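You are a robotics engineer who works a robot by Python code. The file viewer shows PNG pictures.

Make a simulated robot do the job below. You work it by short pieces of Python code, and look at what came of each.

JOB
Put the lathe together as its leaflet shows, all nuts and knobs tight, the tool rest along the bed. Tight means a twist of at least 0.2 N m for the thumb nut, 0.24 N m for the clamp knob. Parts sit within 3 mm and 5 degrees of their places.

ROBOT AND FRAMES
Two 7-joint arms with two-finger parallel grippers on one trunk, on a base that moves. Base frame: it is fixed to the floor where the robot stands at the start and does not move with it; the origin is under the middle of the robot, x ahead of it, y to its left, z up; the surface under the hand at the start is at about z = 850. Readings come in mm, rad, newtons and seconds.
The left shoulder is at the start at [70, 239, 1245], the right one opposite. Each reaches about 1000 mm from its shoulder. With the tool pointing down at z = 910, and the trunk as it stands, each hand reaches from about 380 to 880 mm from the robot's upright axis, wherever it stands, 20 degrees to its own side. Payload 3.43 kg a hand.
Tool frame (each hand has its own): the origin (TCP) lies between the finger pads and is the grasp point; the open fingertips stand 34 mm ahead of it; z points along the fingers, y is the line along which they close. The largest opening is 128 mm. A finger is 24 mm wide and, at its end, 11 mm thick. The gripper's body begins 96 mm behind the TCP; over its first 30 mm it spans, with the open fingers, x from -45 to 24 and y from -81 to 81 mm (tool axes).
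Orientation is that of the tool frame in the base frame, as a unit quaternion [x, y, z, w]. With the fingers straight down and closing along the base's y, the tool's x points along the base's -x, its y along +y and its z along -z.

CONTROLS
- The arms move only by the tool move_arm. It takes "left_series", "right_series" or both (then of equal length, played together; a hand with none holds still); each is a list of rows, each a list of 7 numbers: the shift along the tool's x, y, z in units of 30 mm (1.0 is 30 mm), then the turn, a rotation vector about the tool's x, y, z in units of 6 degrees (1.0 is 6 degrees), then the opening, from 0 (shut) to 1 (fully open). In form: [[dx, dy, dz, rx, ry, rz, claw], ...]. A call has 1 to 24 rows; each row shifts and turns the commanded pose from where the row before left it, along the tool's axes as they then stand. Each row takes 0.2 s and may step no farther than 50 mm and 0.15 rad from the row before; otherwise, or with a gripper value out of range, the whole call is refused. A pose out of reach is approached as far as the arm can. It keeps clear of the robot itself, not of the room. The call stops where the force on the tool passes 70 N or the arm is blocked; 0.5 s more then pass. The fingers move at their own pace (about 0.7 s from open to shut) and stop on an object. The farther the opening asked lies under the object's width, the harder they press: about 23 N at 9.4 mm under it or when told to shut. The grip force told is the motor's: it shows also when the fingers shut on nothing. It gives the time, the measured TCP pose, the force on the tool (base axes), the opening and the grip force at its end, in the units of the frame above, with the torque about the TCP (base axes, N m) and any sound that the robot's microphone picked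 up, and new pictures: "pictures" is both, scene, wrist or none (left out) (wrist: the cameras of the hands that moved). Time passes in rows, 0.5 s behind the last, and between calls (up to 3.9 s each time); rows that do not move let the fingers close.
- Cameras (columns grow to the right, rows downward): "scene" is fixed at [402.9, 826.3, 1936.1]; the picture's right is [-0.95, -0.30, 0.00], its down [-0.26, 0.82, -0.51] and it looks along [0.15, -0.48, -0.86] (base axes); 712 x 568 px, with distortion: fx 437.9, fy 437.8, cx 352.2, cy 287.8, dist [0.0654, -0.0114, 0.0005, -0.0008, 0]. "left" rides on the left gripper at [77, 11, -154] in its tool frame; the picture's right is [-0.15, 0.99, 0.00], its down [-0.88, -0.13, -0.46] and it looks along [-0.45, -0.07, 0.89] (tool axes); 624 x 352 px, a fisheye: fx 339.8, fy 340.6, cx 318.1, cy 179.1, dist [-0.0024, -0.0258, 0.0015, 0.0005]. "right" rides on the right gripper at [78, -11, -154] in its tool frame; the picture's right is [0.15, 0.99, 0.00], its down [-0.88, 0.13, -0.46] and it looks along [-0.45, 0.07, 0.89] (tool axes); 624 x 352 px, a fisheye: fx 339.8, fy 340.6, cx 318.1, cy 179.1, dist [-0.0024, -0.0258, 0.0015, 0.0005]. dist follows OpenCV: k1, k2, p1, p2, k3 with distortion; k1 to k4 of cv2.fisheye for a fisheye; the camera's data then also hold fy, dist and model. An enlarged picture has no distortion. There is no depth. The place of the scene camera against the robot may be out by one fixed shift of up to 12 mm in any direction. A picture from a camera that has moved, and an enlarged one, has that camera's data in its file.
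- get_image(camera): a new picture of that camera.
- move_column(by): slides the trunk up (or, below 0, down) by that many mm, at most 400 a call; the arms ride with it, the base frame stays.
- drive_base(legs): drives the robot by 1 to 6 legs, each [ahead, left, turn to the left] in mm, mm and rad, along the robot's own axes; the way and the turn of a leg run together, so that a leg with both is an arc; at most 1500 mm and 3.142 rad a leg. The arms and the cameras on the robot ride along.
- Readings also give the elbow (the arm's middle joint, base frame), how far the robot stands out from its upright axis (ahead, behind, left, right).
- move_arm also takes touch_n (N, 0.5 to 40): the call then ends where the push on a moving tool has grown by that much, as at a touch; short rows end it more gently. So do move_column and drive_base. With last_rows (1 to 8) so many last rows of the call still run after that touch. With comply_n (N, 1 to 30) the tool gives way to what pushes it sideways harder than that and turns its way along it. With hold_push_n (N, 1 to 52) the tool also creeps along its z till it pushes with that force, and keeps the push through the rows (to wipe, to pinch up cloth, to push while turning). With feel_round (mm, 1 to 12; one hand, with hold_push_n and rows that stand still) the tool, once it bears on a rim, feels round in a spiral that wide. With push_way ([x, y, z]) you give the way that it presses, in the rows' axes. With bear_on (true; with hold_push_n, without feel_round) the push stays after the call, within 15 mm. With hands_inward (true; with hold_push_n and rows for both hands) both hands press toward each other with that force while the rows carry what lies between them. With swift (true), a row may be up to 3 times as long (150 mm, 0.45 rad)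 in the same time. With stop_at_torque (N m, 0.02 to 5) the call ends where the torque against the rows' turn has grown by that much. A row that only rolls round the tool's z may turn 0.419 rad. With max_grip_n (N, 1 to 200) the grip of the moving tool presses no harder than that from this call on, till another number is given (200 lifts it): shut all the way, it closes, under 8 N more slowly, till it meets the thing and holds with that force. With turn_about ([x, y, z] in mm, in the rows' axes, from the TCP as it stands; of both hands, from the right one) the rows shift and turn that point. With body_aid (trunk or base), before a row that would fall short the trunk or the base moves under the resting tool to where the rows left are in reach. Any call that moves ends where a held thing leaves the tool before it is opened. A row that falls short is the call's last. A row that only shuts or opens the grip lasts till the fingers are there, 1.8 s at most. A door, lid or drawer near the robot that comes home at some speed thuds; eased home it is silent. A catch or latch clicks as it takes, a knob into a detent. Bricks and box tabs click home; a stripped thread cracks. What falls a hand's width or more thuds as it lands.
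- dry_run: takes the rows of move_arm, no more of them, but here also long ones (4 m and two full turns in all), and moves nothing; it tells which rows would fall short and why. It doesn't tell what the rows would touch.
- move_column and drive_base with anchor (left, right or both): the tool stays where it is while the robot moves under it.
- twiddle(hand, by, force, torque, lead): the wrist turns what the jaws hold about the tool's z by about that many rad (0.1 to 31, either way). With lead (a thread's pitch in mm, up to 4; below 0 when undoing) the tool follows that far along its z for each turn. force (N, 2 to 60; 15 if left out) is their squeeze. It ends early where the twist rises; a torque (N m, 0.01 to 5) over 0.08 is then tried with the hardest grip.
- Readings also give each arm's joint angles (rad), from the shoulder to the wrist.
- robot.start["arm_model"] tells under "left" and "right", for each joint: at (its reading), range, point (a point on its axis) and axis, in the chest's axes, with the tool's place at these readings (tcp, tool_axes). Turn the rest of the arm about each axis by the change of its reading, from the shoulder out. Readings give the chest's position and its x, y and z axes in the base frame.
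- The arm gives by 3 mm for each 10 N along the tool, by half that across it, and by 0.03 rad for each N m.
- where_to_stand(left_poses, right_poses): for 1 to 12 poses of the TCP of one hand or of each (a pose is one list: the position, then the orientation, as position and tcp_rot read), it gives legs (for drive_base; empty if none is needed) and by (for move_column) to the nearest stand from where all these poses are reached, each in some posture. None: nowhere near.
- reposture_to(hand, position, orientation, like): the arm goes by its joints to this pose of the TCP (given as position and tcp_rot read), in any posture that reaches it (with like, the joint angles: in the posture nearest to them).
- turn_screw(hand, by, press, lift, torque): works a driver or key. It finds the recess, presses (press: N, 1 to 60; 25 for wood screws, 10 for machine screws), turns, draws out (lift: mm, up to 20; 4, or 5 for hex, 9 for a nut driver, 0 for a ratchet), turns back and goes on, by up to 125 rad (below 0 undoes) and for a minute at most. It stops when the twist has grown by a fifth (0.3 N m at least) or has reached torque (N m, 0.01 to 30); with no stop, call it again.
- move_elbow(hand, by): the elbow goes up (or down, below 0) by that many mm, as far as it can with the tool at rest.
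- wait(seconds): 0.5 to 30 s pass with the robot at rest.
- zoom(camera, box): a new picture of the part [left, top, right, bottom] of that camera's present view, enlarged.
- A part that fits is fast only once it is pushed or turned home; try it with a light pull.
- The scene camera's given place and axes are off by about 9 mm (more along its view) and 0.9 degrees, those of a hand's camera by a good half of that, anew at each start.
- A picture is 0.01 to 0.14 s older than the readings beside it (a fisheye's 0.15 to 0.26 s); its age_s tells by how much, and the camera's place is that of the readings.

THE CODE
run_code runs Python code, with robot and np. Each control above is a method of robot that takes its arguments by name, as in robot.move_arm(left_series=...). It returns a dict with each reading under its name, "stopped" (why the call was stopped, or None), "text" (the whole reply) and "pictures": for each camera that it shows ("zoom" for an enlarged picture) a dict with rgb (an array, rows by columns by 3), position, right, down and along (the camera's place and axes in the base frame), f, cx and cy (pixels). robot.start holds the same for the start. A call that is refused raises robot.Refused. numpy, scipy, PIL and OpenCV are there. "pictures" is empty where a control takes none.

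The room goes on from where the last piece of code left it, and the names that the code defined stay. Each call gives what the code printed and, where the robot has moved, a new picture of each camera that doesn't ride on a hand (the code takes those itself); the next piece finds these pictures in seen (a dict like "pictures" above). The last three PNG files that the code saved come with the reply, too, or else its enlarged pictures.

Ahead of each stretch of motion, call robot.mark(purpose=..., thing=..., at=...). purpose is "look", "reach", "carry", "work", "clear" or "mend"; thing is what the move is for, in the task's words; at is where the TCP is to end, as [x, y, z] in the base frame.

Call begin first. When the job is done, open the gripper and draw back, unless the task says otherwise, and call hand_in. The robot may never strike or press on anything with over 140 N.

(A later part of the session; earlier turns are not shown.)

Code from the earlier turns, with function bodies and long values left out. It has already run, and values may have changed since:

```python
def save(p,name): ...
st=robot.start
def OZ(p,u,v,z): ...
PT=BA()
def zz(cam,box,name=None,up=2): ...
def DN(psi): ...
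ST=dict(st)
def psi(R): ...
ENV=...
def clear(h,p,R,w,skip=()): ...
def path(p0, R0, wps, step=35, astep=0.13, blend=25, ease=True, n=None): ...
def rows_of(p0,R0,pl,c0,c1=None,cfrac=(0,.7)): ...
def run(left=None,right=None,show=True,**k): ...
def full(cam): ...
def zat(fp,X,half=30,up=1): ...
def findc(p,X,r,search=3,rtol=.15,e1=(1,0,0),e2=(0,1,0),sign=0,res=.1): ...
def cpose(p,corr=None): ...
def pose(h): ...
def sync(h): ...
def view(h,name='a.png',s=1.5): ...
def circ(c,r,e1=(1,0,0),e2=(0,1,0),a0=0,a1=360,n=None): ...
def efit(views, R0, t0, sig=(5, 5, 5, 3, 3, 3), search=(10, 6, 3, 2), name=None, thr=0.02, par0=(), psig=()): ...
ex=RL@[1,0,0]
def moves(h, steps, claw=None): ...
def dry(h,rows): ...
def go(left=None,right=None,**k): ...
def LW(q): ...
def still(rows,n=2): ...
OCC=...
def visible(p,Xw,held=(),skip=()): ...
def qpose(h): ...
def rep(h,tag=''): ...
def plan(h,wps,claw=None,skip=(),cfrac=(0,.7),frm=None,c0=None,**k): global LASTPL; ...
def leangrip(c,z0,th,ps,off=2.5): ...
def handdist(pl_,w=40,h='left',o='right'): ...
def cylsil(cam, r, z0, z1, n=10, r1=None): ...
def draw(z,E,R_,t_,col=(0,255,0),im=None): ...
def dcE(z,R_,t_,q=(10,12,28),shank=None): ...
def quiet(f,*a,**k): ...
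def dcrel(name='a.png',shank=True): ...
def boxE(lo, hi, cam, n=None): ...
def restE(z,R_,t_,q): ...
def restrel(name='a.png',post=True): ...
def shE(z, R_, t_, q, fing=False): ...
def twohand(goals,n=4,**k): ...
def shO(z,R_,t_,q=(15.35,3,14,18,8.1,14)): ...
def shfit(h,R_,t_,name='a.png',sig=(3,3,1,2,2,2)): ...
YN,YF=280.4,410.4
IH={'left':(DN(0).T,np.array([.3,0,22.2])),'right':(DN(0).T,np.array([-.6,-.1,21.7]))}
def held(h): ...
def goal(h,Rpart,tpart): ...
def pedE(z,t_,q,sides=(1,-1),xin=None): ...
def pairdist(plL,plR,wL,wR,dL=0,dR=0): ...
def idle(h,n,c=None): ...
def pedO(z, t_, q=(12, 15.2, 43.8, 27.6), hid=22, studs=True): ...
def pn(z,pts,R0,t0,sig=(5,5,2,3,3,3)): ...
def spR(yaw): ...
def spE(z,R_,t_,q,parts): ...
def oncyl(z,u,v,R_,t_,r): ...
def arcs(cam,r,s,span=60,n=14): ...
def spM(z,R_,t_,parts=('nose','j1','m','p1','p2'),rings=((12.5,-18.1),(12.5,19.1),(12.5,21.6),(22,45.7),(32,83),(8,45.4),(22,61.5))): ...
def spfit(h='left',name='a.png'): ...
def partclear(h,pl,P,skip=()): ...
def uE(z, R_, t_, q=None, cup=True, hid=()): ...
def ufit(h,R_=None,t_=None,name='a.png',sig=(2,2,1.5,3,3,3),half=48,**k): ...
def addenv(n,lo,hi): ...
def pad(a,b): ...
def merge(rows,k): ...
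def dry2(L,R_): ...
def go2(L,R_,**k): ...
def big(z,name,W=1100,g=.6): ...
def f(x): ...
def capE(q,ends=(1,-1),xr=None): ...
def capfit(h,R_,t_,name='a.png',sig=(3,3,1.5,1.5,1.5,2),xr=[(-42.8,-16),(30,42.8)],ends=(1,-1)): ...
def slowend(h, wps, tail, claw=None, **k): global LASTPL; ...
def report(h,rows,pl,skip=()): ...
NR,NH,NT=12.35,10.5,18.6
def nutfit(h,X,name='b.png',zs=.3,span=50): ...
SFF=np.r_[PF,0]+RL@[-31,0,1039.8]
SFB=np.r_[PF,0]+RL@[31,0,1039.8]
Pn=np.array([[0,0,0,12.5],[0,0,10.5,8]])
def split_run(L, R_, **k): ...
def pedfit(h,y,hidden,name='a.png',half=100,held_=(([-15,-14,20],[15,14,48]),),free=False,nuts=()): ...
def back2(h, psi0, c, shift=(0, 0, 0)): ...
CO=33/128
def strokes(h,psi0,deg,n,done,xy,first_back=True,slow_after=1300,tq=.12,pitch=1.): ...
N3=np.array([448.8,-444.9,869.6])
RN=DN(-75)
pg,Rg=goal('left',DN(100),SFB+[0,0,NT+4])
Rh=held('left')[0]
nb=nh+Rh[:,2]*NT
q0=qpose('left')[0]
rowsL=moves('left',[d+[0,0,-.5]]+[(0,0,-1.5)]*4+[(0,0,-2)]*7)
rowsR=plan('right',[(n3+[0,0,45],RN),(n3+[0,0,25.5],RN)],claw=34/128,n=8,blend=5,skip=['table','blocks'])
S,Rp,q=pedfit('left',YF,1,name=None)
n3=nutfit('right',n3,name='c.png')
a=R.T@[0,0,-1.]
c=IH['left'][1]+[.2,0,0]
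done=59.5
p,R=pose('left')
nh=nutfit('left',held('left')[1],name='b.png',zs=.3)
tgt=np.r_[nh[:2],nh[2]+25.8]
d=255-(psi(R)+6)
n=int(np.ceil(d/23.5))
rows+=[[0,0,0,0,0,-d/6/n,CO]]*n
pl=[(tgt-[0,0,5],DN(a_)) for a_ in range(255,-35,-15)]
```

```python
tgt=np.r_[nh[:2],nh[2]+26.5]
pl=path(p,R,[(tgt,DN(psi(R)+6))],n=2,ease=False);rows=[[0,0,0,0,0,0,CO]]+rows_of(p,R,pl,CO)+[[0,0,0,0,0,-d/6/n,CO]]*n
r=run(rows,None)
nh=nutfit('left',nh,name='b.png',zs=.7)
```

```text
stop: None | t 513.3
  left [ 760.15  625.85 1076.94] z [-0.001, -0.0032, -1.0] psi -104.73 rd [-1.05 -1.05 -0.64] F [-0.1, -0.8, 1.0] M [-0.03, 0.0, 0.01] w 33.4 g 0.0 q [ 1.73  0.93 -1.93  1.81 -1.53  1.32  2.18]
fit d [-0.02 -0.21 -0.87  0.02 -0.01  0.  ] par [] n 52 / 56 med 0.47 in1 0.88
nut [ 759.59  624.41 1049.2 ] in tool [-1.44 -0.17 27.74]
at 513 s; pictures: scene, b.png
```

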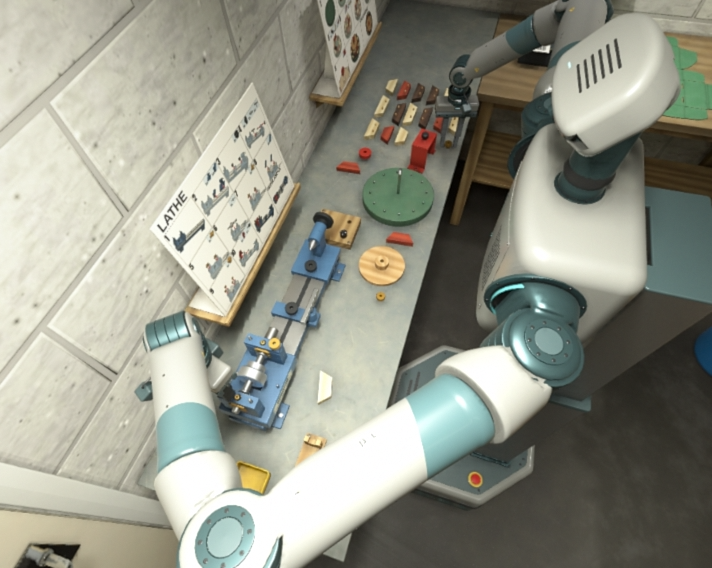

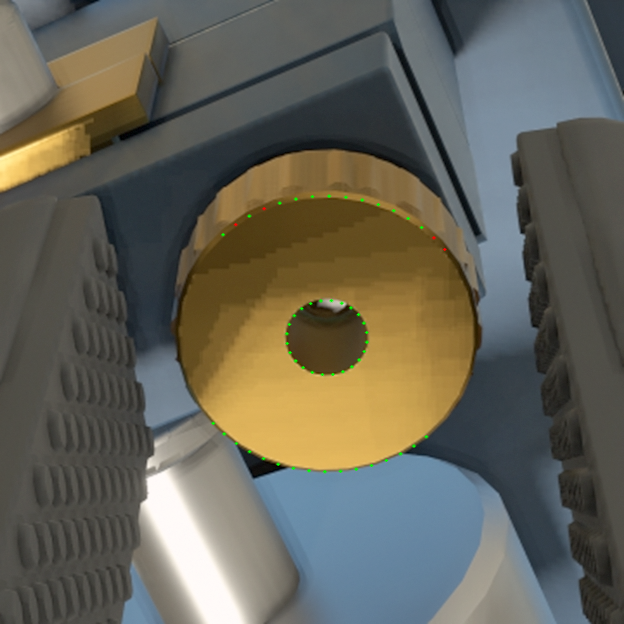

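```python
r=run([[-.8/30,-.1/30,1.8/30,0,0,0,31/128]],None,show=False)
xyL=qpose('left')[0][:2];print(xyL)
done,r=strokes('left',255,286,4,done,xyL,first_back=False)
nh=nutfit('left',SFB+[0,0,5],name='b.png',zs=.7)
```

```text
[761.3 624.6]
345  t 518.0 [ 761.3  624.7 1073.4] psi -31.2 F [1.8, 0.8, -0.4] M [-0.04, -0.06, 0.02] w 24.4
632  t 525.3 [ 761.6  625.9 1072.4] psi -31.2 F [3.1, 0.2, -0.1] M [0.15, -0.04, -0.01] w 22.8
918  t 532.6 [ 759.8  626.4 1071.3] psi -30.9 F [-1.4, 3.7, 0.6] M [0.27, 0.0, 0.03] w 22.6
1204  t 540.5 [ 760.6  625.8 1070.7] psi -30.6 F [-1.5, 4.3, -0.3] M [0.23, 0.0, -0.01] w 22.8
fit d [ 0.38 -0.29 -0.82  0.01  0.02 -0.  ] par [] n 56 / 56 med 0.30 in1 0.95
nut [ 760.97  625.08 1043.98] in tool [-1.36 -0.1  26.27]
at 540 s; pictures: scene, b.png
```

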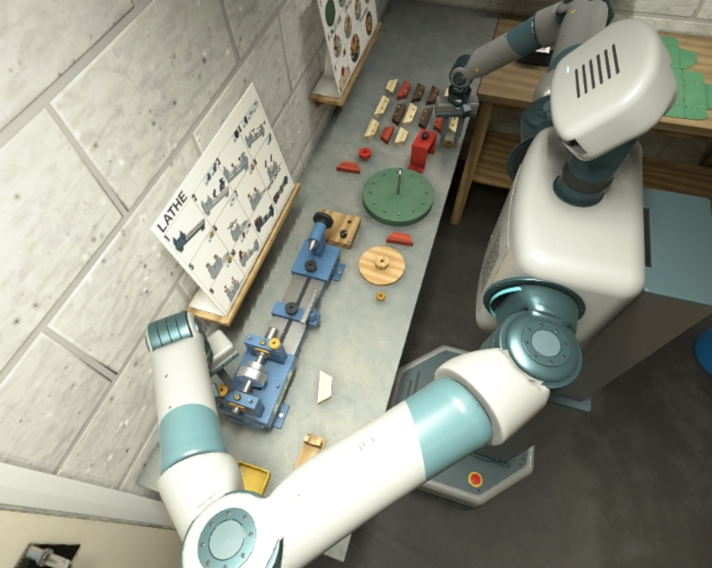

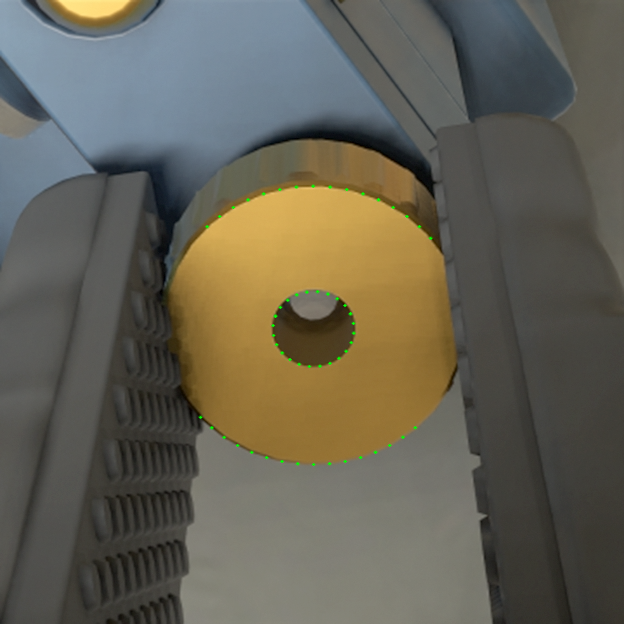

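```python
def finish(h,psi0,done,xy,total=1483,fast_to=1400,dz=.5,do_back=True):
    if do_back:
        p,R=qpose(h);e=np.r_[np.array(xy)-p[:2],0];e=e*.7 if np.linalg.norm(e)>.5 else 0*e;back2(h,psi0,CO,R.T@e+[0,0,dz])
    a0=psi(qpose(h)[1]);f=max(fast_to-done,0);s=total-done-f;nf=int(np.ceil(f/23.5));ns=int(np.ceil(s/10))
    rows=[[0,0,0,0,0,0,0.]]+[[0,0,0,0,0,f/6/max(nf,1),0.]]*nf+[[0,0,0,0,0,s/6/ns,0.]]*ns+[[0,0,0,0,0,0,0.]]
    r=run(**{h:rows},stop_at_torque=.37,show=False);done+=(a0-psi(qpose(h)[1])+20)%360-20;rep(h,'%d %s'%(done,(r['stopped'] or '')[:60]))
    print([l for l in r['text'].split('\n') if not any(l.startswith(k) for k in st.keys()) and 'joints allow' not in l]);return done,r
done,r=finish('left',255,done,xyL)
z1=zat(sync('left'),SFB+[0,0,3],38);save(z1,'a.png')
```

```text
1482  t 549.8 [ 761.3  625.2 1069.1] psi -23.5 F [0.9, 5.2, 0.7] M [0.15, -0.01, 0.04] w 22.6
[]
at 550 s; pictures: scene, a.png
```

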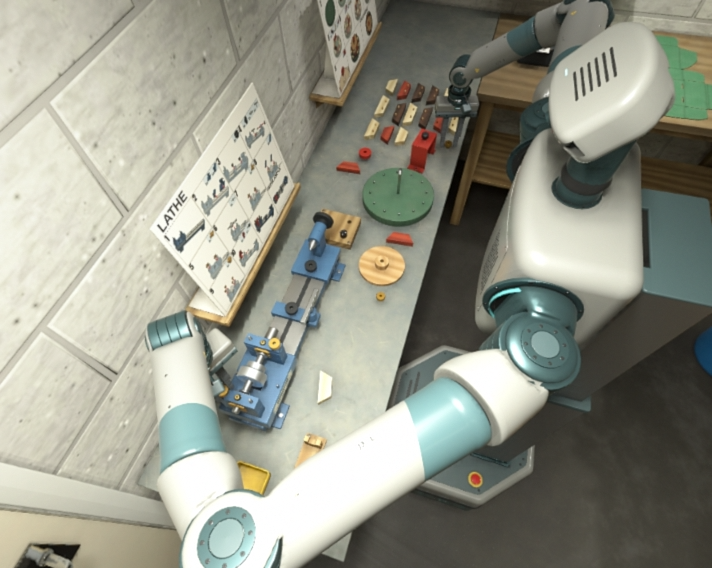

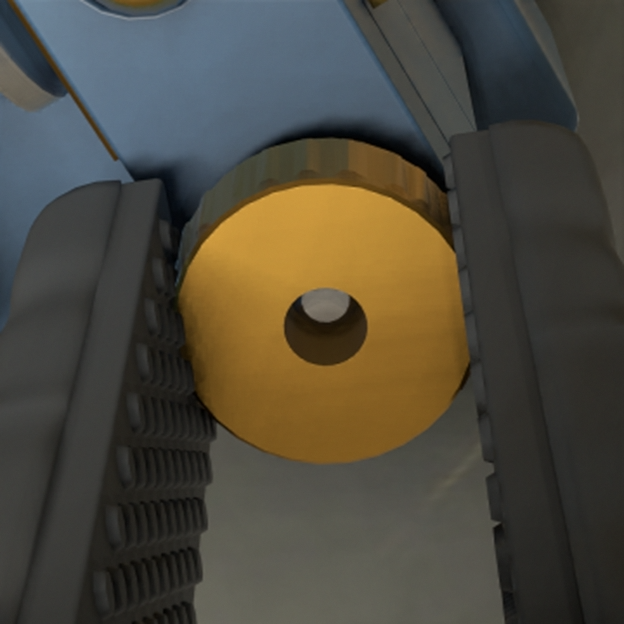

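```python
def tighten(h,target=.29):
    for d in(16,6,6,6,6,6):
        n=int(np.ceil(d/6));r=run(**{h:[[0,0,0,0,0,d/n/6,0.]]*n+[[0,0,0,0,0,0,0.]]},show=False);rep(h,'+%d'%d)
        if ST[h+'_wrist_torque'][2]>=target:break
    return ST[h+'_wrist_torque'][2]
done,r=strokes('left',150,180,1,done,xyL,slow_after=0,pitch=.4)
if r['stopped']:tighten('left')
z1=zat(sync('left'),SFB+[0,0,3],38);save(z1,'a.png')
```

```text
1490 stopped in row 3 (left hand): the torque grew by the amount  t 554.9 [ 763.9  622.9 1070.2] psi 141.5 F [2.3, 1.8, -1.3] M [0.04, -0.04, -0.15] w 22.4
+16 t 555.9 [ 763.2  622.8 1071.7] psi 126.5 F [0.1, -1.3, 0.1] M [-0.02, -0.03, 0.31] w 23.2
at 556 s; pictures: scene, a.png
```

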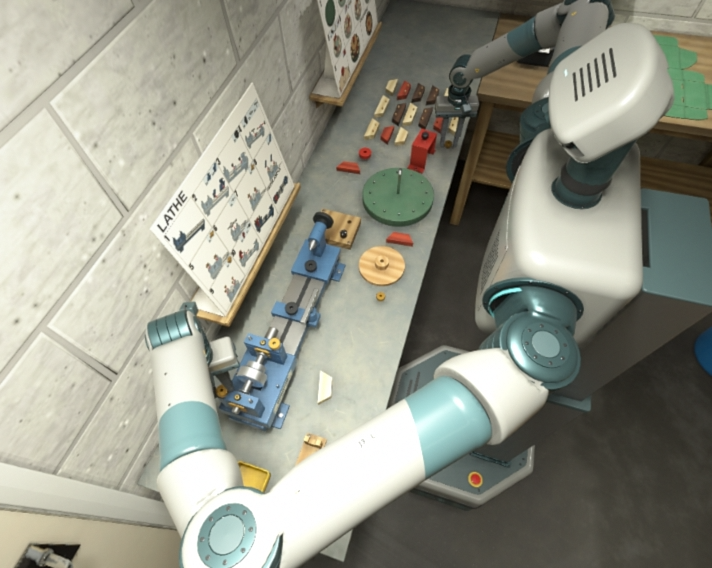

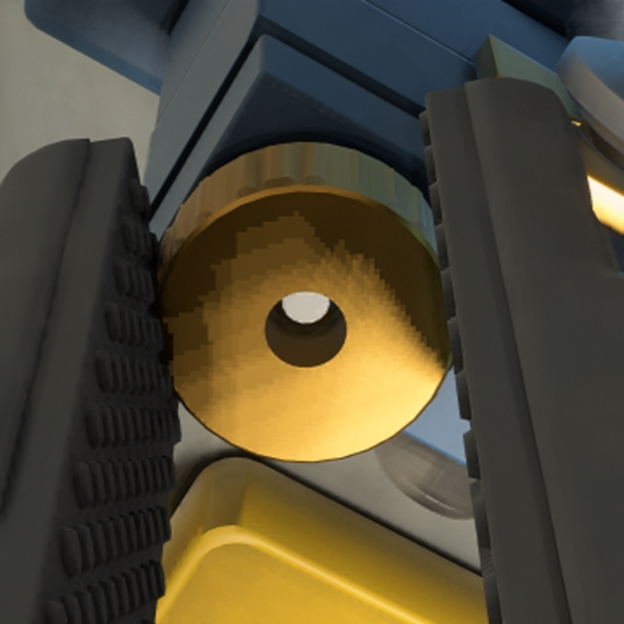

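```python
addenv('nFB',(18,YF-13,1023),(44,YF+13,1043.5));ENV.pop('nut1',None)
robot.mark(purpose='clear',thing='thumb nut (far back stud); right hand closes on the next thumb nut',at=[763,623,1106])
r=run(idle('left',1,CO),idle('right',2,0.))
n3=nutfit('right',n3,name='c.png');p,R=pose('right');IH['right']=(R.T@DN(psi(R)),R.T@(n3-p))
rowsR=plan('right',[(p+[0,0,70],R),((470,-420,1050),R),((590,-250,1095),DN(-40)),((640,-130,1100),DN(-15))],blend=25,step=36,skip=['table','blocks']);plR=LASTPL;partclear('right',plR,Pn,['table','blocks'])
p,R=pose('left');N2=np.array(PT['nut2']);R2=DN(102)
rowsL=plan('left',[(p+[0,0,40],R),((650,470,1100),DN(115)),((540,270,1000),R2),((519.4,218,955),R2),(N2+[0,0,53],R2)],claw=40/128,cfrac=(.35,.9),blend=22,step=38,skip=['ubF','cupF','pedF','spindle','shF','capF','nFB','s4']);plL=LASTPL
print(pairdist(plL,plR,40,25),dry2(rowsL,rowsR))
```

```text
stop: None | t 556.7
  left [ 761.55  623.65 1070.8 ] z [-0.0022, 0.0007, -1.0] psi 126.03 rd [ 1.75 -0.45  0.2 ] F [-0.4, 1.1, 0.0] M [-0.01, 0.03, 0.01] w 33.4 g 0.0 q [ 1.73  0.92 -1.92  1.81 -1.53  1.34 -0.07]
  right [ 449.12 -444.47  894.99] z [-0.0016, 0.0001, -1.0] psi -74.80 rd [ 0.48 -1.43 -0.29] F [0.2, 0.9, 1.0] M [0.0, -0.06, 0.02] w 22.5 g 23.0 q [ 1.28  1.73 -1.99  1.61 -1.54  0.86 -1.98]
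   left_mean force: [-0.15, -0.58, -0.03] / right_mean force: [-0.06, 0.14, 0.41]
fit d [-0.2   0.36  0.2  -0.02 -0.01  0.  ] par [] n 56 / 56 med 0.39 in1 0.98
nut [ 449.03 -444.9   869.94] in tool [-0.4  -0.17 25.05]
right 16 rows; clear: [('guard', 16, 3, [12, 23, 34])] arm (134, 'guard', 0) q [ 1.45  1.3  -1.47  2.12 -1.6   1.58 -2.07]
 part: [('guard', (28, 3)), ('rod', (87, 12)), ('green', (147, 0)), ('block', (201, 15)), ('shelf2', (203, 11)), ('shelf', (207, 15))]
left 17 rows; clear: [('wdisc', 17, 16, [12, 32, 34]), ('nNF', 23, 5, [12, -28, 34]), ('s1', 28, 5, [0, -28, 34]), ('pulley', 29, 0, [12, 28, 34])] arm (108, 'wall', 0) q [ 1.41  0.01 -2.    2.05 -1.92  1.28  0.77]
[942, 915, 867, 816, 763, 701, 639, 579, 521, 464, 409, 356, 303, 249, 213, 206, 210] True
at 557 s; pictures: scene, c.png
```

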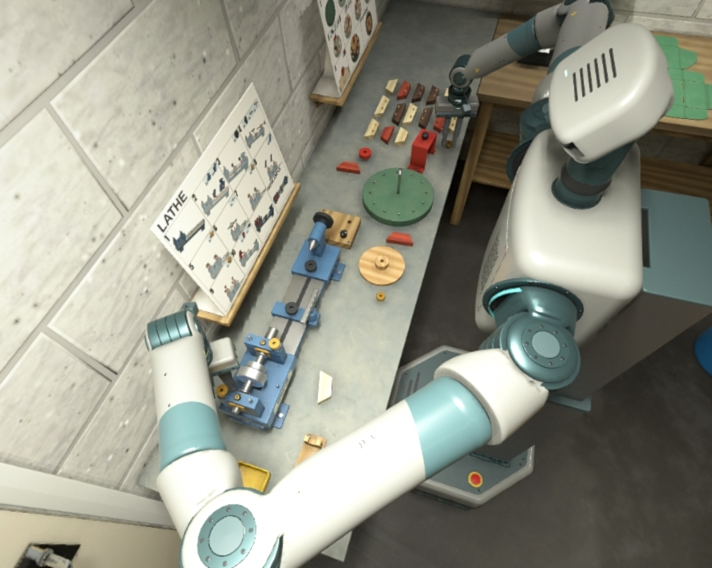

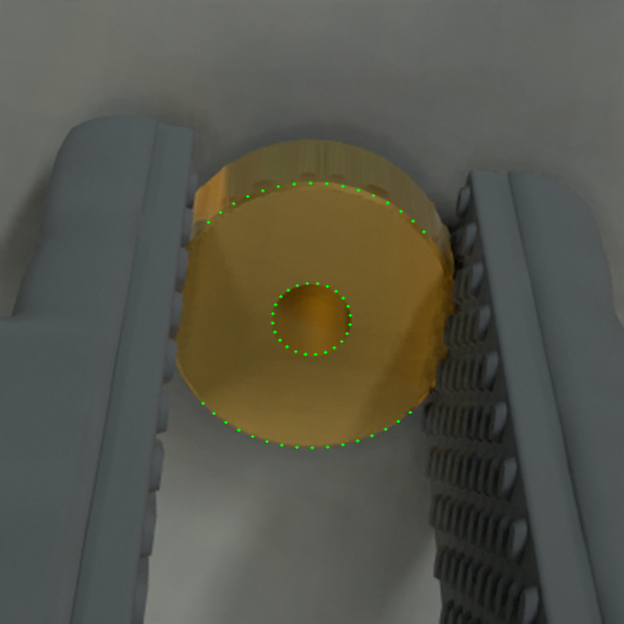

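```python
robot.mark(purpose='reach',thing='thumb nut (left hand); right hand carries its thumb nut toward the lathe',at=(N2+[0,0,53]).round(1).tolist())
r=go2(rowsL,rowsR)
n2=nutfit('left',N2,name='c.png');view('right','a.png')
```

```text
stop: None | t 560.8
  left [520.   216.87 921.59] z [0.0006, 0.0003, -1.0] psi 101.85 rd [-0.4  -1.17  0.11] F [0.3, -0.6, -0.3] M [0.01, -0.01, 0.02] w 40.2 g 0.0 q [ 1.38  0.01 -1.99  2.04 -1.95  1.29  0.76]
  right [ 639.35 -129.97 1099.75] z [0.0029, 0.0024, -1.0] psi -14.97 rd [ 0.45 -0.93 -0.85] F [0.3, -0.3, -1.1] M [-0.01, -0.01, 0.01] w 22.5 g 22.7 q [ 1.44  1.3  -1.49  2.13 -1.62  1.55 -2.06]
fit d [-0.04  0.05 -0.13 -0.01  0.   -0.  ] par [] n 45 / 56 med 0.28 in1 0.82
nut [519.2  216.19 869.53] in tool [ 0.52  0.95 52.07]
at 561 s; pictures: scene, c.png, a.png
```

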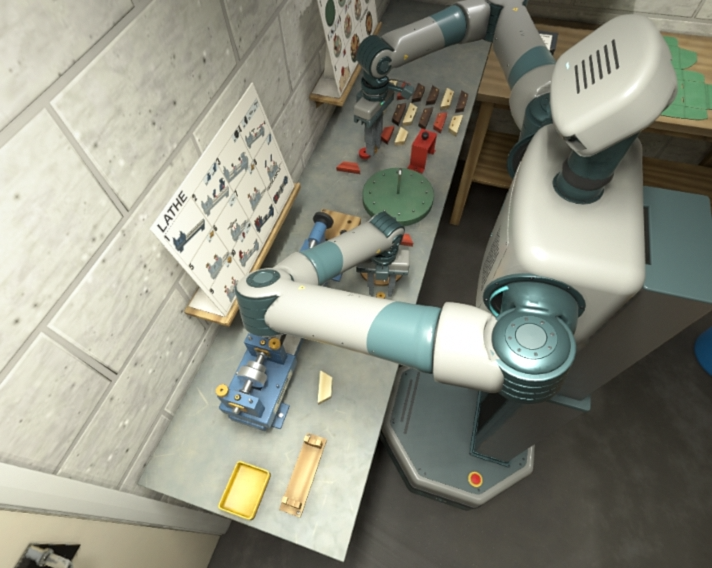

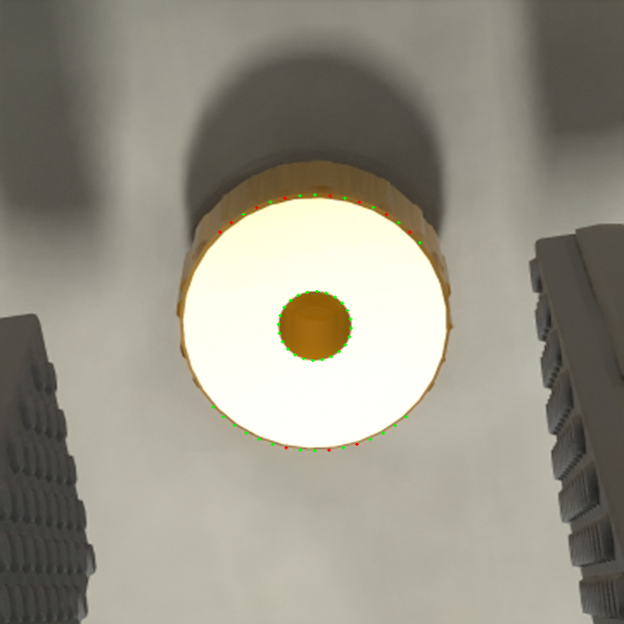

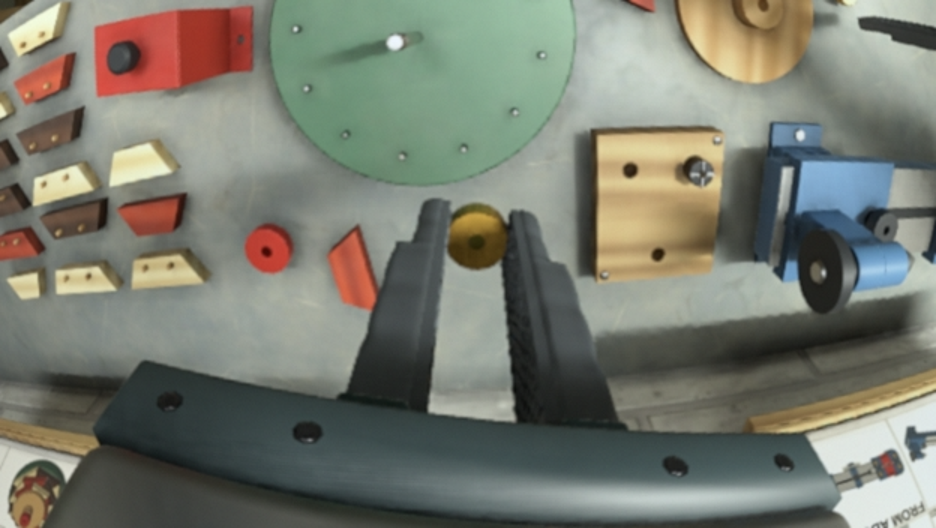

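```python
GZ1=big(zat(sync('right'),[524,-363,900],62),'a.png',1000,.8);GZ2=zz('scene',[398,120,448,180],'b.png',up=1.5);SPZ=zat(sync('right'),[680.8,45.6,888],25);SPZ2=zat(full('scene'),[680.8,45.6,888],14)
robot.mark(purpose='reach',thing='thumb nut',at=(n2+[0,0,25.8]).round(1).tolist())
rowsL=plan('left',[(n2+[0,0,25.8],R2)],claw=33/128,n=4,skip=['table'])
r=go(still(rowsL,1),None);n2=nutfit('left',n2,name='c.png')
```

```text
left 4 rows; clear: [('wdisc', 18, 3, [12, 28, 17])] arm (127, 'nNF', 3) q [ 1.34  0.01 -2.03  2.   -1.99  1.27  0.75]
stop: None | t 562.1
  left [518.73 215.18 896.46] z [-0.0014, 0.0023, -1.0] psi 101.82 rd [ 1.67 -0.38  0.54] F [0.5, 1.2, 0.7] M [-0.02, 0.0, -0.04] w 32.7 g 0.1 q [ 1.34  0.   -2.03  2.   -1.99  1.26  0.75]
fit d [ 0.03  0.05 -0.14 -0.02 -0.    0.  ] par [] n 43 / 56 med 0.21 in1 1.00
nut [518.83 215.23 869.39] in tool [ 0.04 -0.13 27.07]
at 562 s; pictures: scene, a.png, b.png, c.png
```

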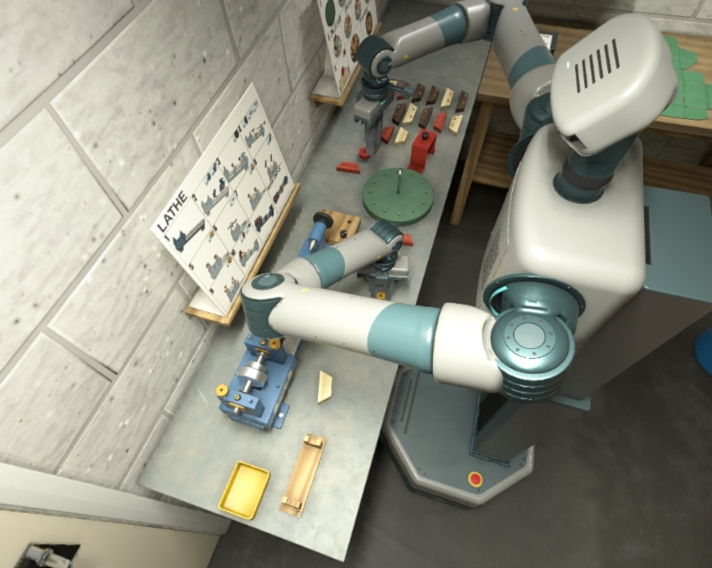

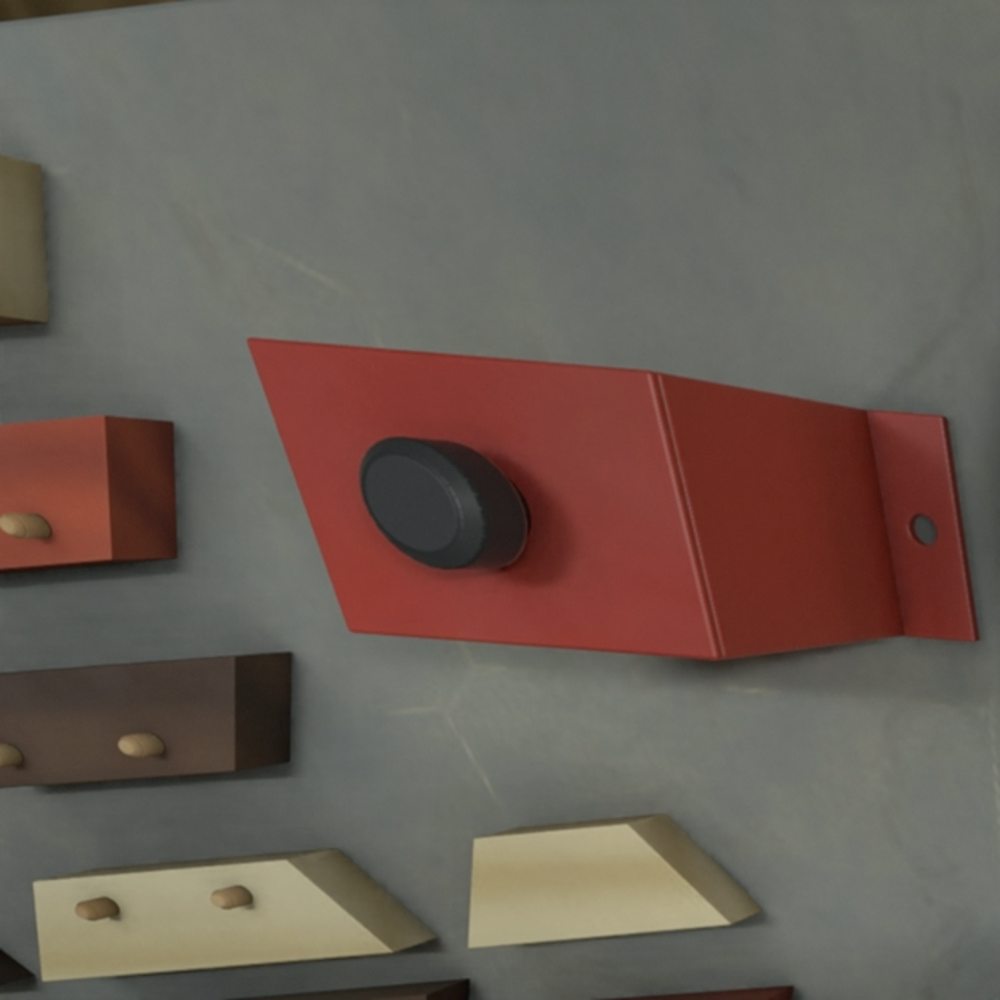

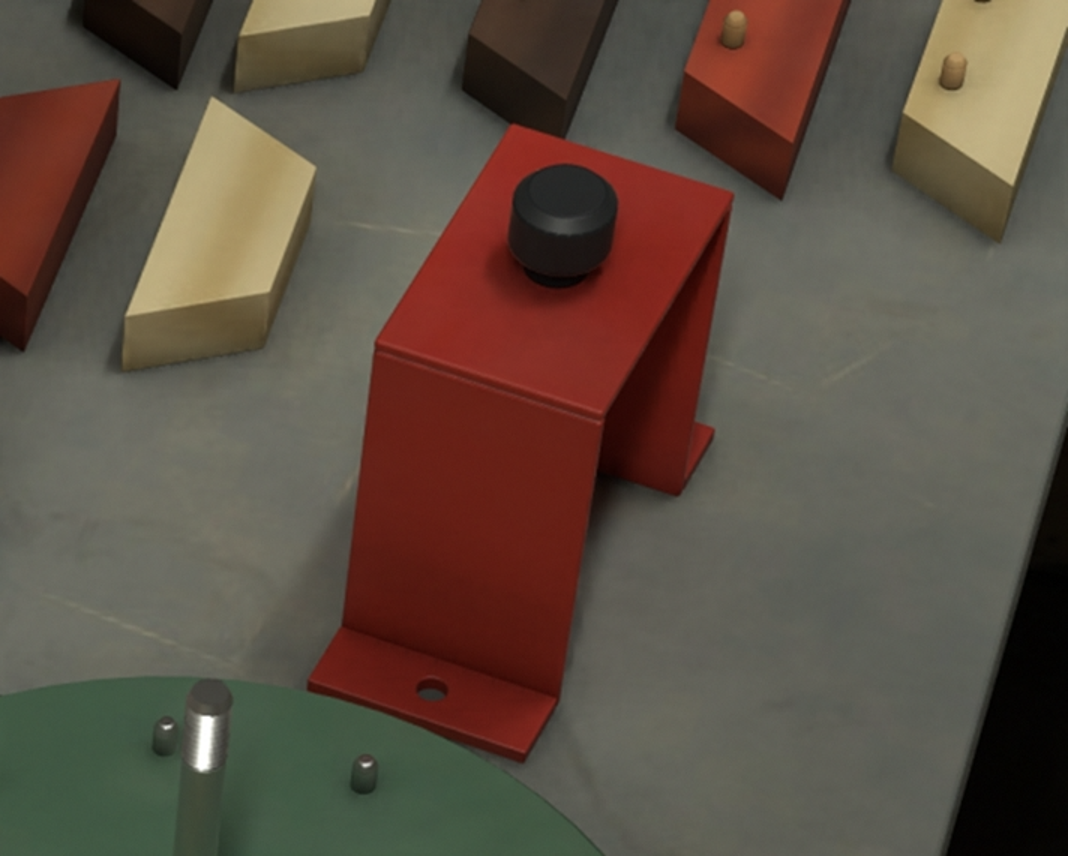

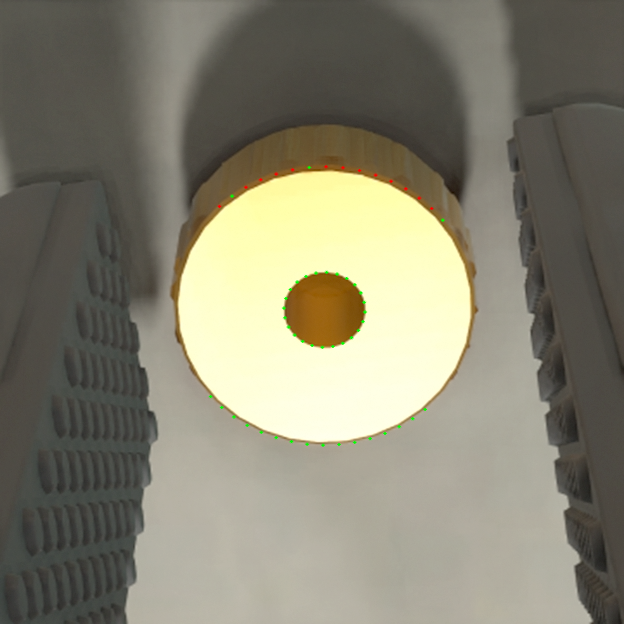

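```python
r=run(moves('left',[(0,0,-1.2)],claw=30/128)+idle('left',2,0.),None)
n2=nutfit('left',n2,name=None);p,R=pose('left');IH['left']=(R.T@DN(psi(R)),R.T@(n2-p))
pg,Rg=goal('left',DN(165),SFF+[0,0,NT+4]);print(pg)
rowsL=slowend('left',[(p+[0,0,50],R),((570,350,1050),DN(122)),((660,560,1108),DN(158)),(pg+[-5,-8,18],Rg),(pg+[0,0,8],Rg)],[5,3],step=38,blend=20);plL=LASTPL
report('left',rowsL,plL,['table']);partclear('left',plL,Pn,['table'])
robot.mark(purpose='carry',thing='thumb nut (far front stud)',at=pg.round(1).tolist())
r=go(still(rowsL,1),None)
S,Rp,q=pedfit('left',YF,-1,nuts=(1,))
nh=nutfit('left',held('left')[1],name='b.png',zs=.3);Rh=held('left')[0];nb=nh+Rh[:,2]*NT;p,R=pose('left')
print('stud',S,'nut bottom',nb,'d',S-nb,R.T@(S-nb),Rh[:,2])
```

```text
stop: None | t 562.9
  left [519.52 216.05 895.68] z [0.0013, -0.0037, -1.0] psi 101.77 rd [ 0.78 -1.15  1.02] F [0.1, 0.8, 4.4] M [0.05, 0.01, -0.01] w 24.0 g 22.3 q [ 1.34  0.01 -2.03  2.   -2.    1.26  0.75]
   left_mean force: [0.28, 0.8, 4.63] / right_mean force: [0.08, -0.39, -0.52]
fit d [-0.03  0.02 -0.08 -0.01  0.   -0.  ] par [] n 38 / 56 med 0.11 in1 0.92
nut [519.41 216.45 869.31] in tool [-0.52  0.04 26.37]
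[ 698.52  627.65 1088.77]
left 18 [('s3', (17, 17, [0, 12, 34])), ('wdisc', (19, 0, [12, 24, 34])), ('cupF', (27, 17, [12, -12, 34])), ('pulley', (30, 17, [12, 24, 34]))] arm (127, 'leaf', 0) q [ 1.73  1.04 -1.88  2.03 -1.58  1.38  0.72]
 part: [('s3', (4, 17)), ('capF', (21, 17)), ('wdisc', (24, 0)), ('cupF', (26, 17)), ('pedF', (32, 17)), ('ubF', (33, 17))]
stop: None | t 567.0
  left [ 695.11  627.44 1088.18] z [0.0077, 0.0017, -1.0] psi 165.30 rd [ 0.89  0.46 -0.28] F [0.3, -0.6, 0.3] M [0.02, -0.02, 0.02] w 24.0 g 23.0 q [ 1.74  1.04 -1.88  2.05 -1.58  1.38  0.74]
fit d [-1.27 -0.57  1.12  0.15 -0.04  0.23] par [  -0.11    0.05   43.02  985.41 1023.81] n 132 / 149 med 0.26 in1 0.92
fit d [ 0.18 -0.13 -0.   -0.   -0.    0.  ] par [] n 22 / 56 med 0.36 in1 0.82
nut [ 692.08  624.64 1061.81] in tool [-2.4   3.57 26.34]
stud [ 697.31  626.89 1040.9 ] nut bottom [ 692.15  624.69 1043.21] d [ 5.16  2.2  -2.31] [ 4.42 -3.43  2.36] [ 0.  0. -1.]
at 567 s; pictures: scene, a.png, b.png
```

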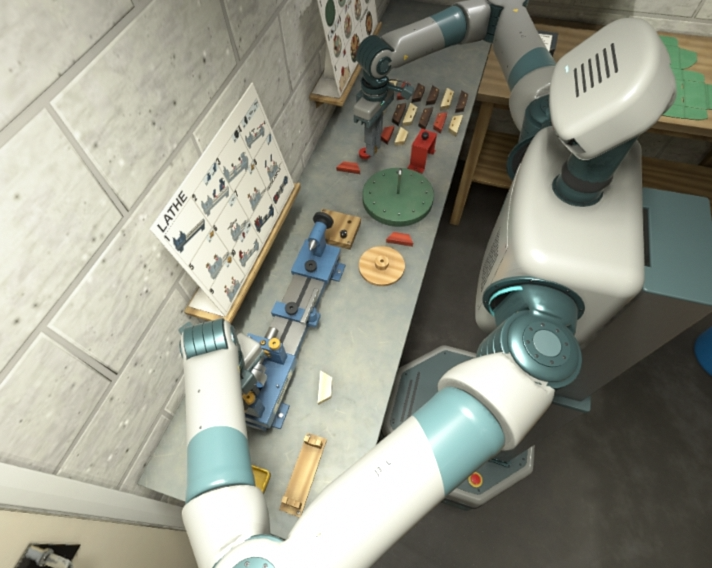

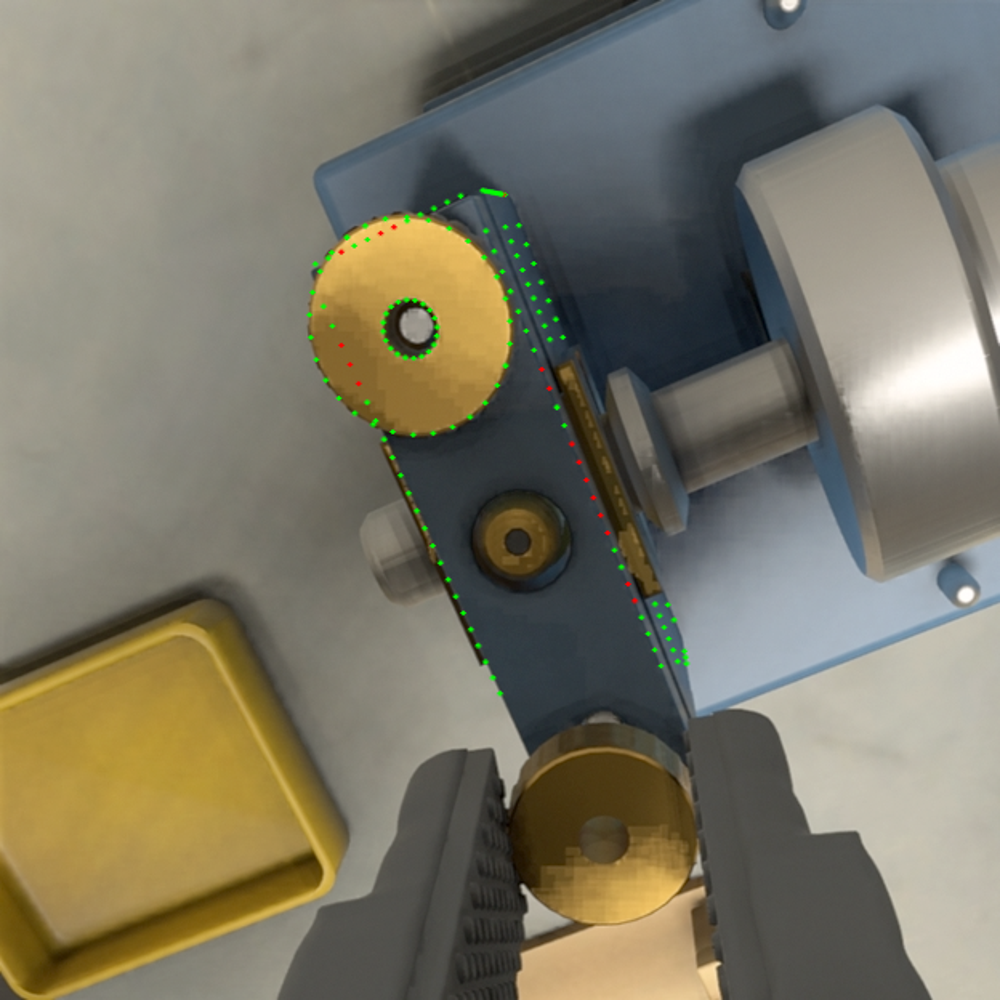

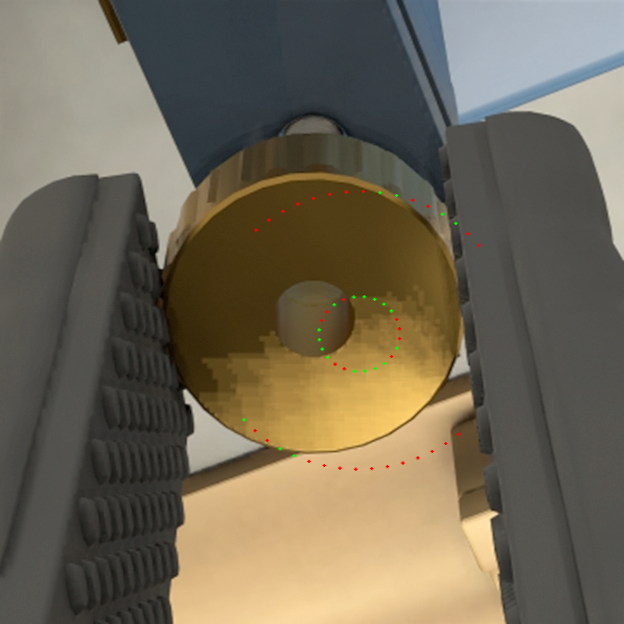

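```python
def nutfit(h,X,name='b.png',zs=.3,span=50,seek=True):
    z=zat(sync(h),X,38);cam=cpose(z)[1]-X;a=np.degrees(np.arctan2(cam[1],cam[0]))
    E=[circ((0,0,0),3.33,n=24),circ((0,0,0),NR,a0=a-span,a1=a+span,n=16),circ((0,0,0),NR,a0=a+180-span,a1=a+180+span,n=16)]
    Xn=findc(z,X,NR-.1,4,rtol=.03)[0] if seek else X
    Rr,tr,q=efit([(z,E)],np.eye(3),Xn,sig=(3,3,zs,.1,.1,.01),search=(10,6,3,2),name=name,thr=.008);p,R=pose(h);print('nut',tr,'in tool',R.T@(tr-p));return tr
OCC['nFB']=([18,YF-13,1031],[44,YF+13,1043]);OCC['nNF']=([-44,YN-13,1031],[-18,YN+13,1043])
_vis=visible
def visible(p,Xw,held=(),skip=()):
    ok=_vis(p,Xw,held,skip);return ok|(Xw[:,2]>1041)
nh=nutfit('left',held('left')[1],name='b.png',zs=.3,seek=False);nb=nh+Rh[:,2]*NT
S,Rp,q=pedfit('left',YF,-1,nuts=(1,))
print('stud',S,'nut bottom',nb,'d',S-nb,R.T@(S-nb))
z=zat(sync('left'),LW((0,YF,1010)),100);z['up']=1000/624
b=OZ(z,417,325,S[2]);cup=OZ(z,517,542,S[2]-9.5);print('back stud',b,'-> front',b-62*ex,'cup',cup,'-> front',cup-31*ex)
```

```text
fit d [ 0.17 -0.12  0.19  0.01  0.02 -0.  ] par [] n 56 / 56 med 0.37 in1 0.88
nut [ 694.97  627.45 1062.  ] in tool [-0.32  0.12 26.18]
fit d [-1.25 -0.62  1.57  0.12 -0.22  0.16] par [   0.     -0.7    43.03  985.41 1023.84] n 113 / 121 med 0.28 in1 0.90
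stud [ 697.33  626.88 1041.25] nut bottom [ 695.04  627.49 1043.4 ] d [ 2.29 -0.61 -2.15] [2.35 0.02 2.16]
back stud [ 759.31  624.85 1041.25] -> front [ 697.33  626.31 1041.25] cup [ 729.    625.95 1031.75] -> front [ 698.01  626.68 1031.75]
at 567 s; pictures: b.png, a.png
```

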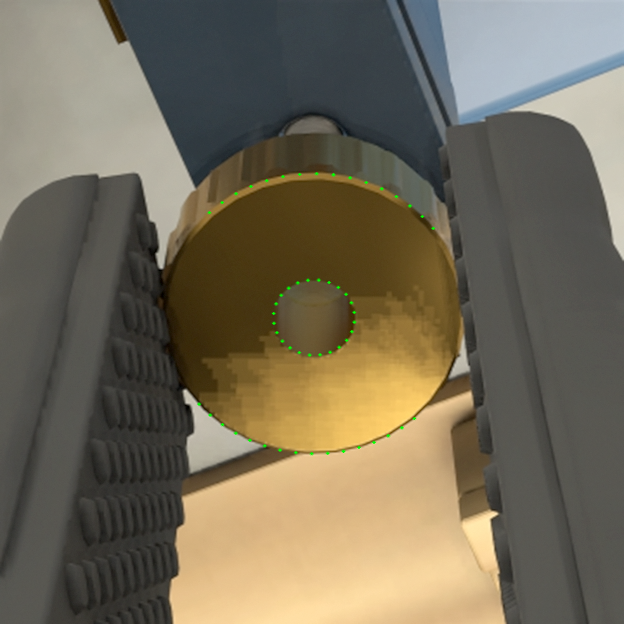

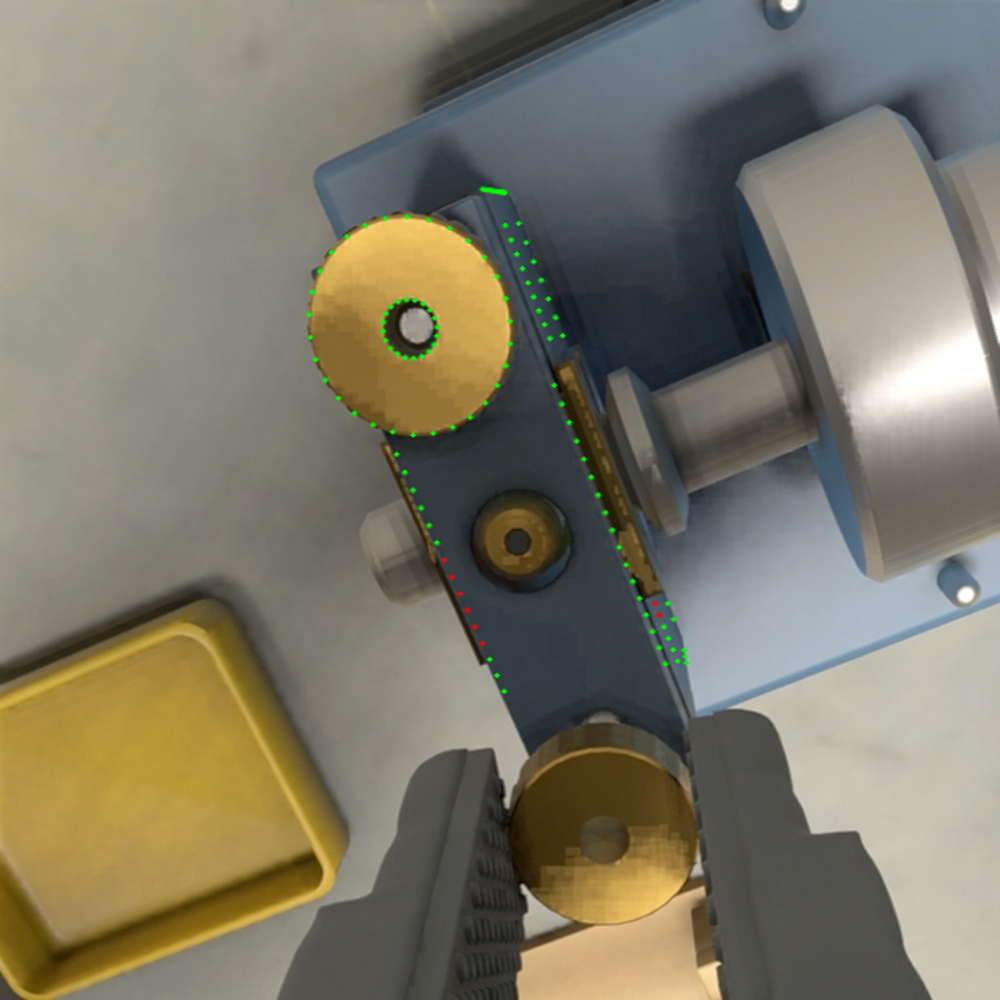

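```python
p,R=pose('left');q0=qpose('left')[0];d=np.array([2.4,-.7,0])
robot.mark(purpose='carry',thing='thumb nut (far front stud)',at=(p+d+[0,0,-11.5]).round(1).tolist())
r=go(moves('left',[d,(0,0,-1)]+[(0,0,-1.5)]*3+[(0,0,-2)]*6),None,touch_n=5);print(qpose('left')[0]-q0)
S,Rp,q=pedfit('left',YF,-1,name=None,nuts=(1,));nh=nutfit('left',held('left')[1],name='b.png',zs=.3,seek=False);print('nut top rel stud top',Rp.T@(nh-S))
```

```text
stop: stopped in row 10 (left hand): the force on the tool changed by as much as was asked; the commanded pose now lies on the row's line, as far along as the tool got | t 569.5
  left [ 698.2   625.96 1076.42] z [0.0071, 0.0017, -1.0] psi 165.36 rd [0.5  0.84 0.38] F [0.2, -1.2, -0.2] M [-0.04, 0.01, 0.01] w 24.0 g 23.2 q [ 1.71  1.04 -1.88  2.04 -1.6   1.37  0.73]
[  2.7  -1.1 -11.1]
fit d [-0.68 -1.04  2.14 -0.03 -0.17  0.18] par [  -0.     -0.84   43.02  985.4  1023.8 ] n 99 / 109 med 0.25 in1 0.96
fit d [ 0.38 -0.17  0.21  0.    0.02  0.  ] par [] n 56 / 56 med 0.38 in1 0.91
nut [ 698.25  625.92 1050.25] in tool [-0.11  0.11 26.16]
nut top rel stud top [ 0.4 -0.5  8.4]
at 570 s; pictures: scene, b.png
```

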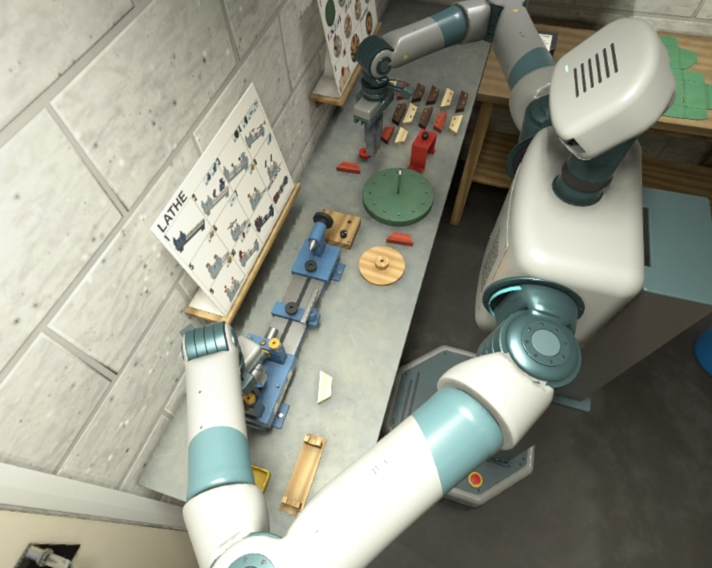

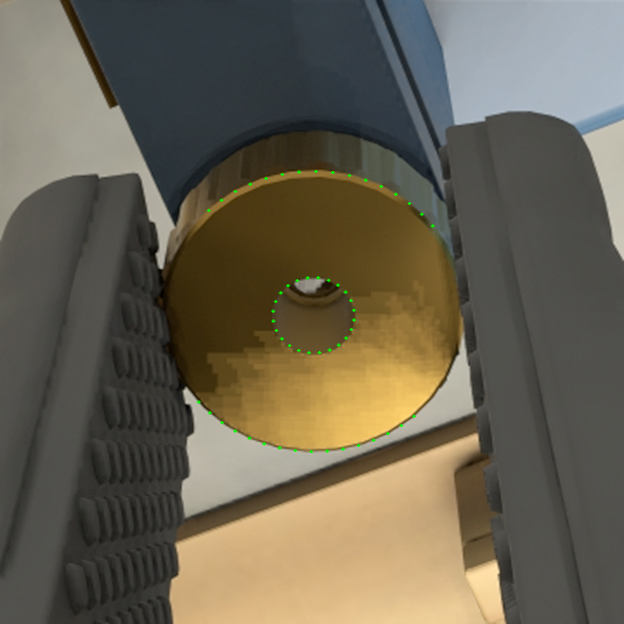

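```python
p,R=pose('left');pl=[(p-[0,0,6.5],DN(a_)) for a_ in range(255,-30,-20)];print(min(min((round(d),n) for n,(d,_) in clear('left',p_,R_,33,['s3']).items()) for p_,R_ in pl),dry('left',[[0,0,0,0,0,-90/6,0.]]+[[0,0,0,0,0,280/6/3,0.]]*3))
robot.mark(purpose='work',thing='thumb nut (far front stud)',at=qpose('left')[0].round(1).tolist())
xyL=qpose('left')[0][:2]
r=run([[0,0,0,0,0,190/6/9,0.]]*9,None,hold_push_n=5,show=False);rep('left','190');done=190
done,r=strokes('left',255,280,4,done,xyL,slow_after=1400)
nh=nutfit('left',SFF+[0,0,4.5],name='b.png',zs=.7)
```

```text
(6, 'cupF') True
190 t 572.5 [ 698.1  625.9 1076.7] psi -24.6 F [-0.5, 2.0, 4.3] M [0.02, 0.0, 0.02] w 24.0
470  t 580.4 [ 696.5  627.4 1072.5] psi -25.3 F [-2.6, -0.9, 0.5] M [-0.11, 0.14, 0.01] w 23.6
749  t 587.3 [ 697.7  627.1 1071.5] psi -24.6 F [-7.4, 0.0, -0.9] M [0.02, 0.18, -0.02] w 22.5
1029  t 595.2 [ 698.4  626.7 1071.5] psi -25.0 F [-7.9, -0.2, -0.5] M [-0.1, 0.13, 0.02] w 22.6
1309  t 603.0 [ 697.4  627.6 1069.1] psi -25.2 F [-6.2, -1.5, 0.3] M [-0.11, 0.08, 0.02] w 22.5
fit d [ 0.09 -0.09 -0.12  0.01  0.    0.  ] par [] n 56 / 56 med 0.26 in1 1.00
nut [ 699.4   626.84 1044.18] in tool [-1.61 -0.12 25.31]
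at 603 s; pictures: scene, b.png
```

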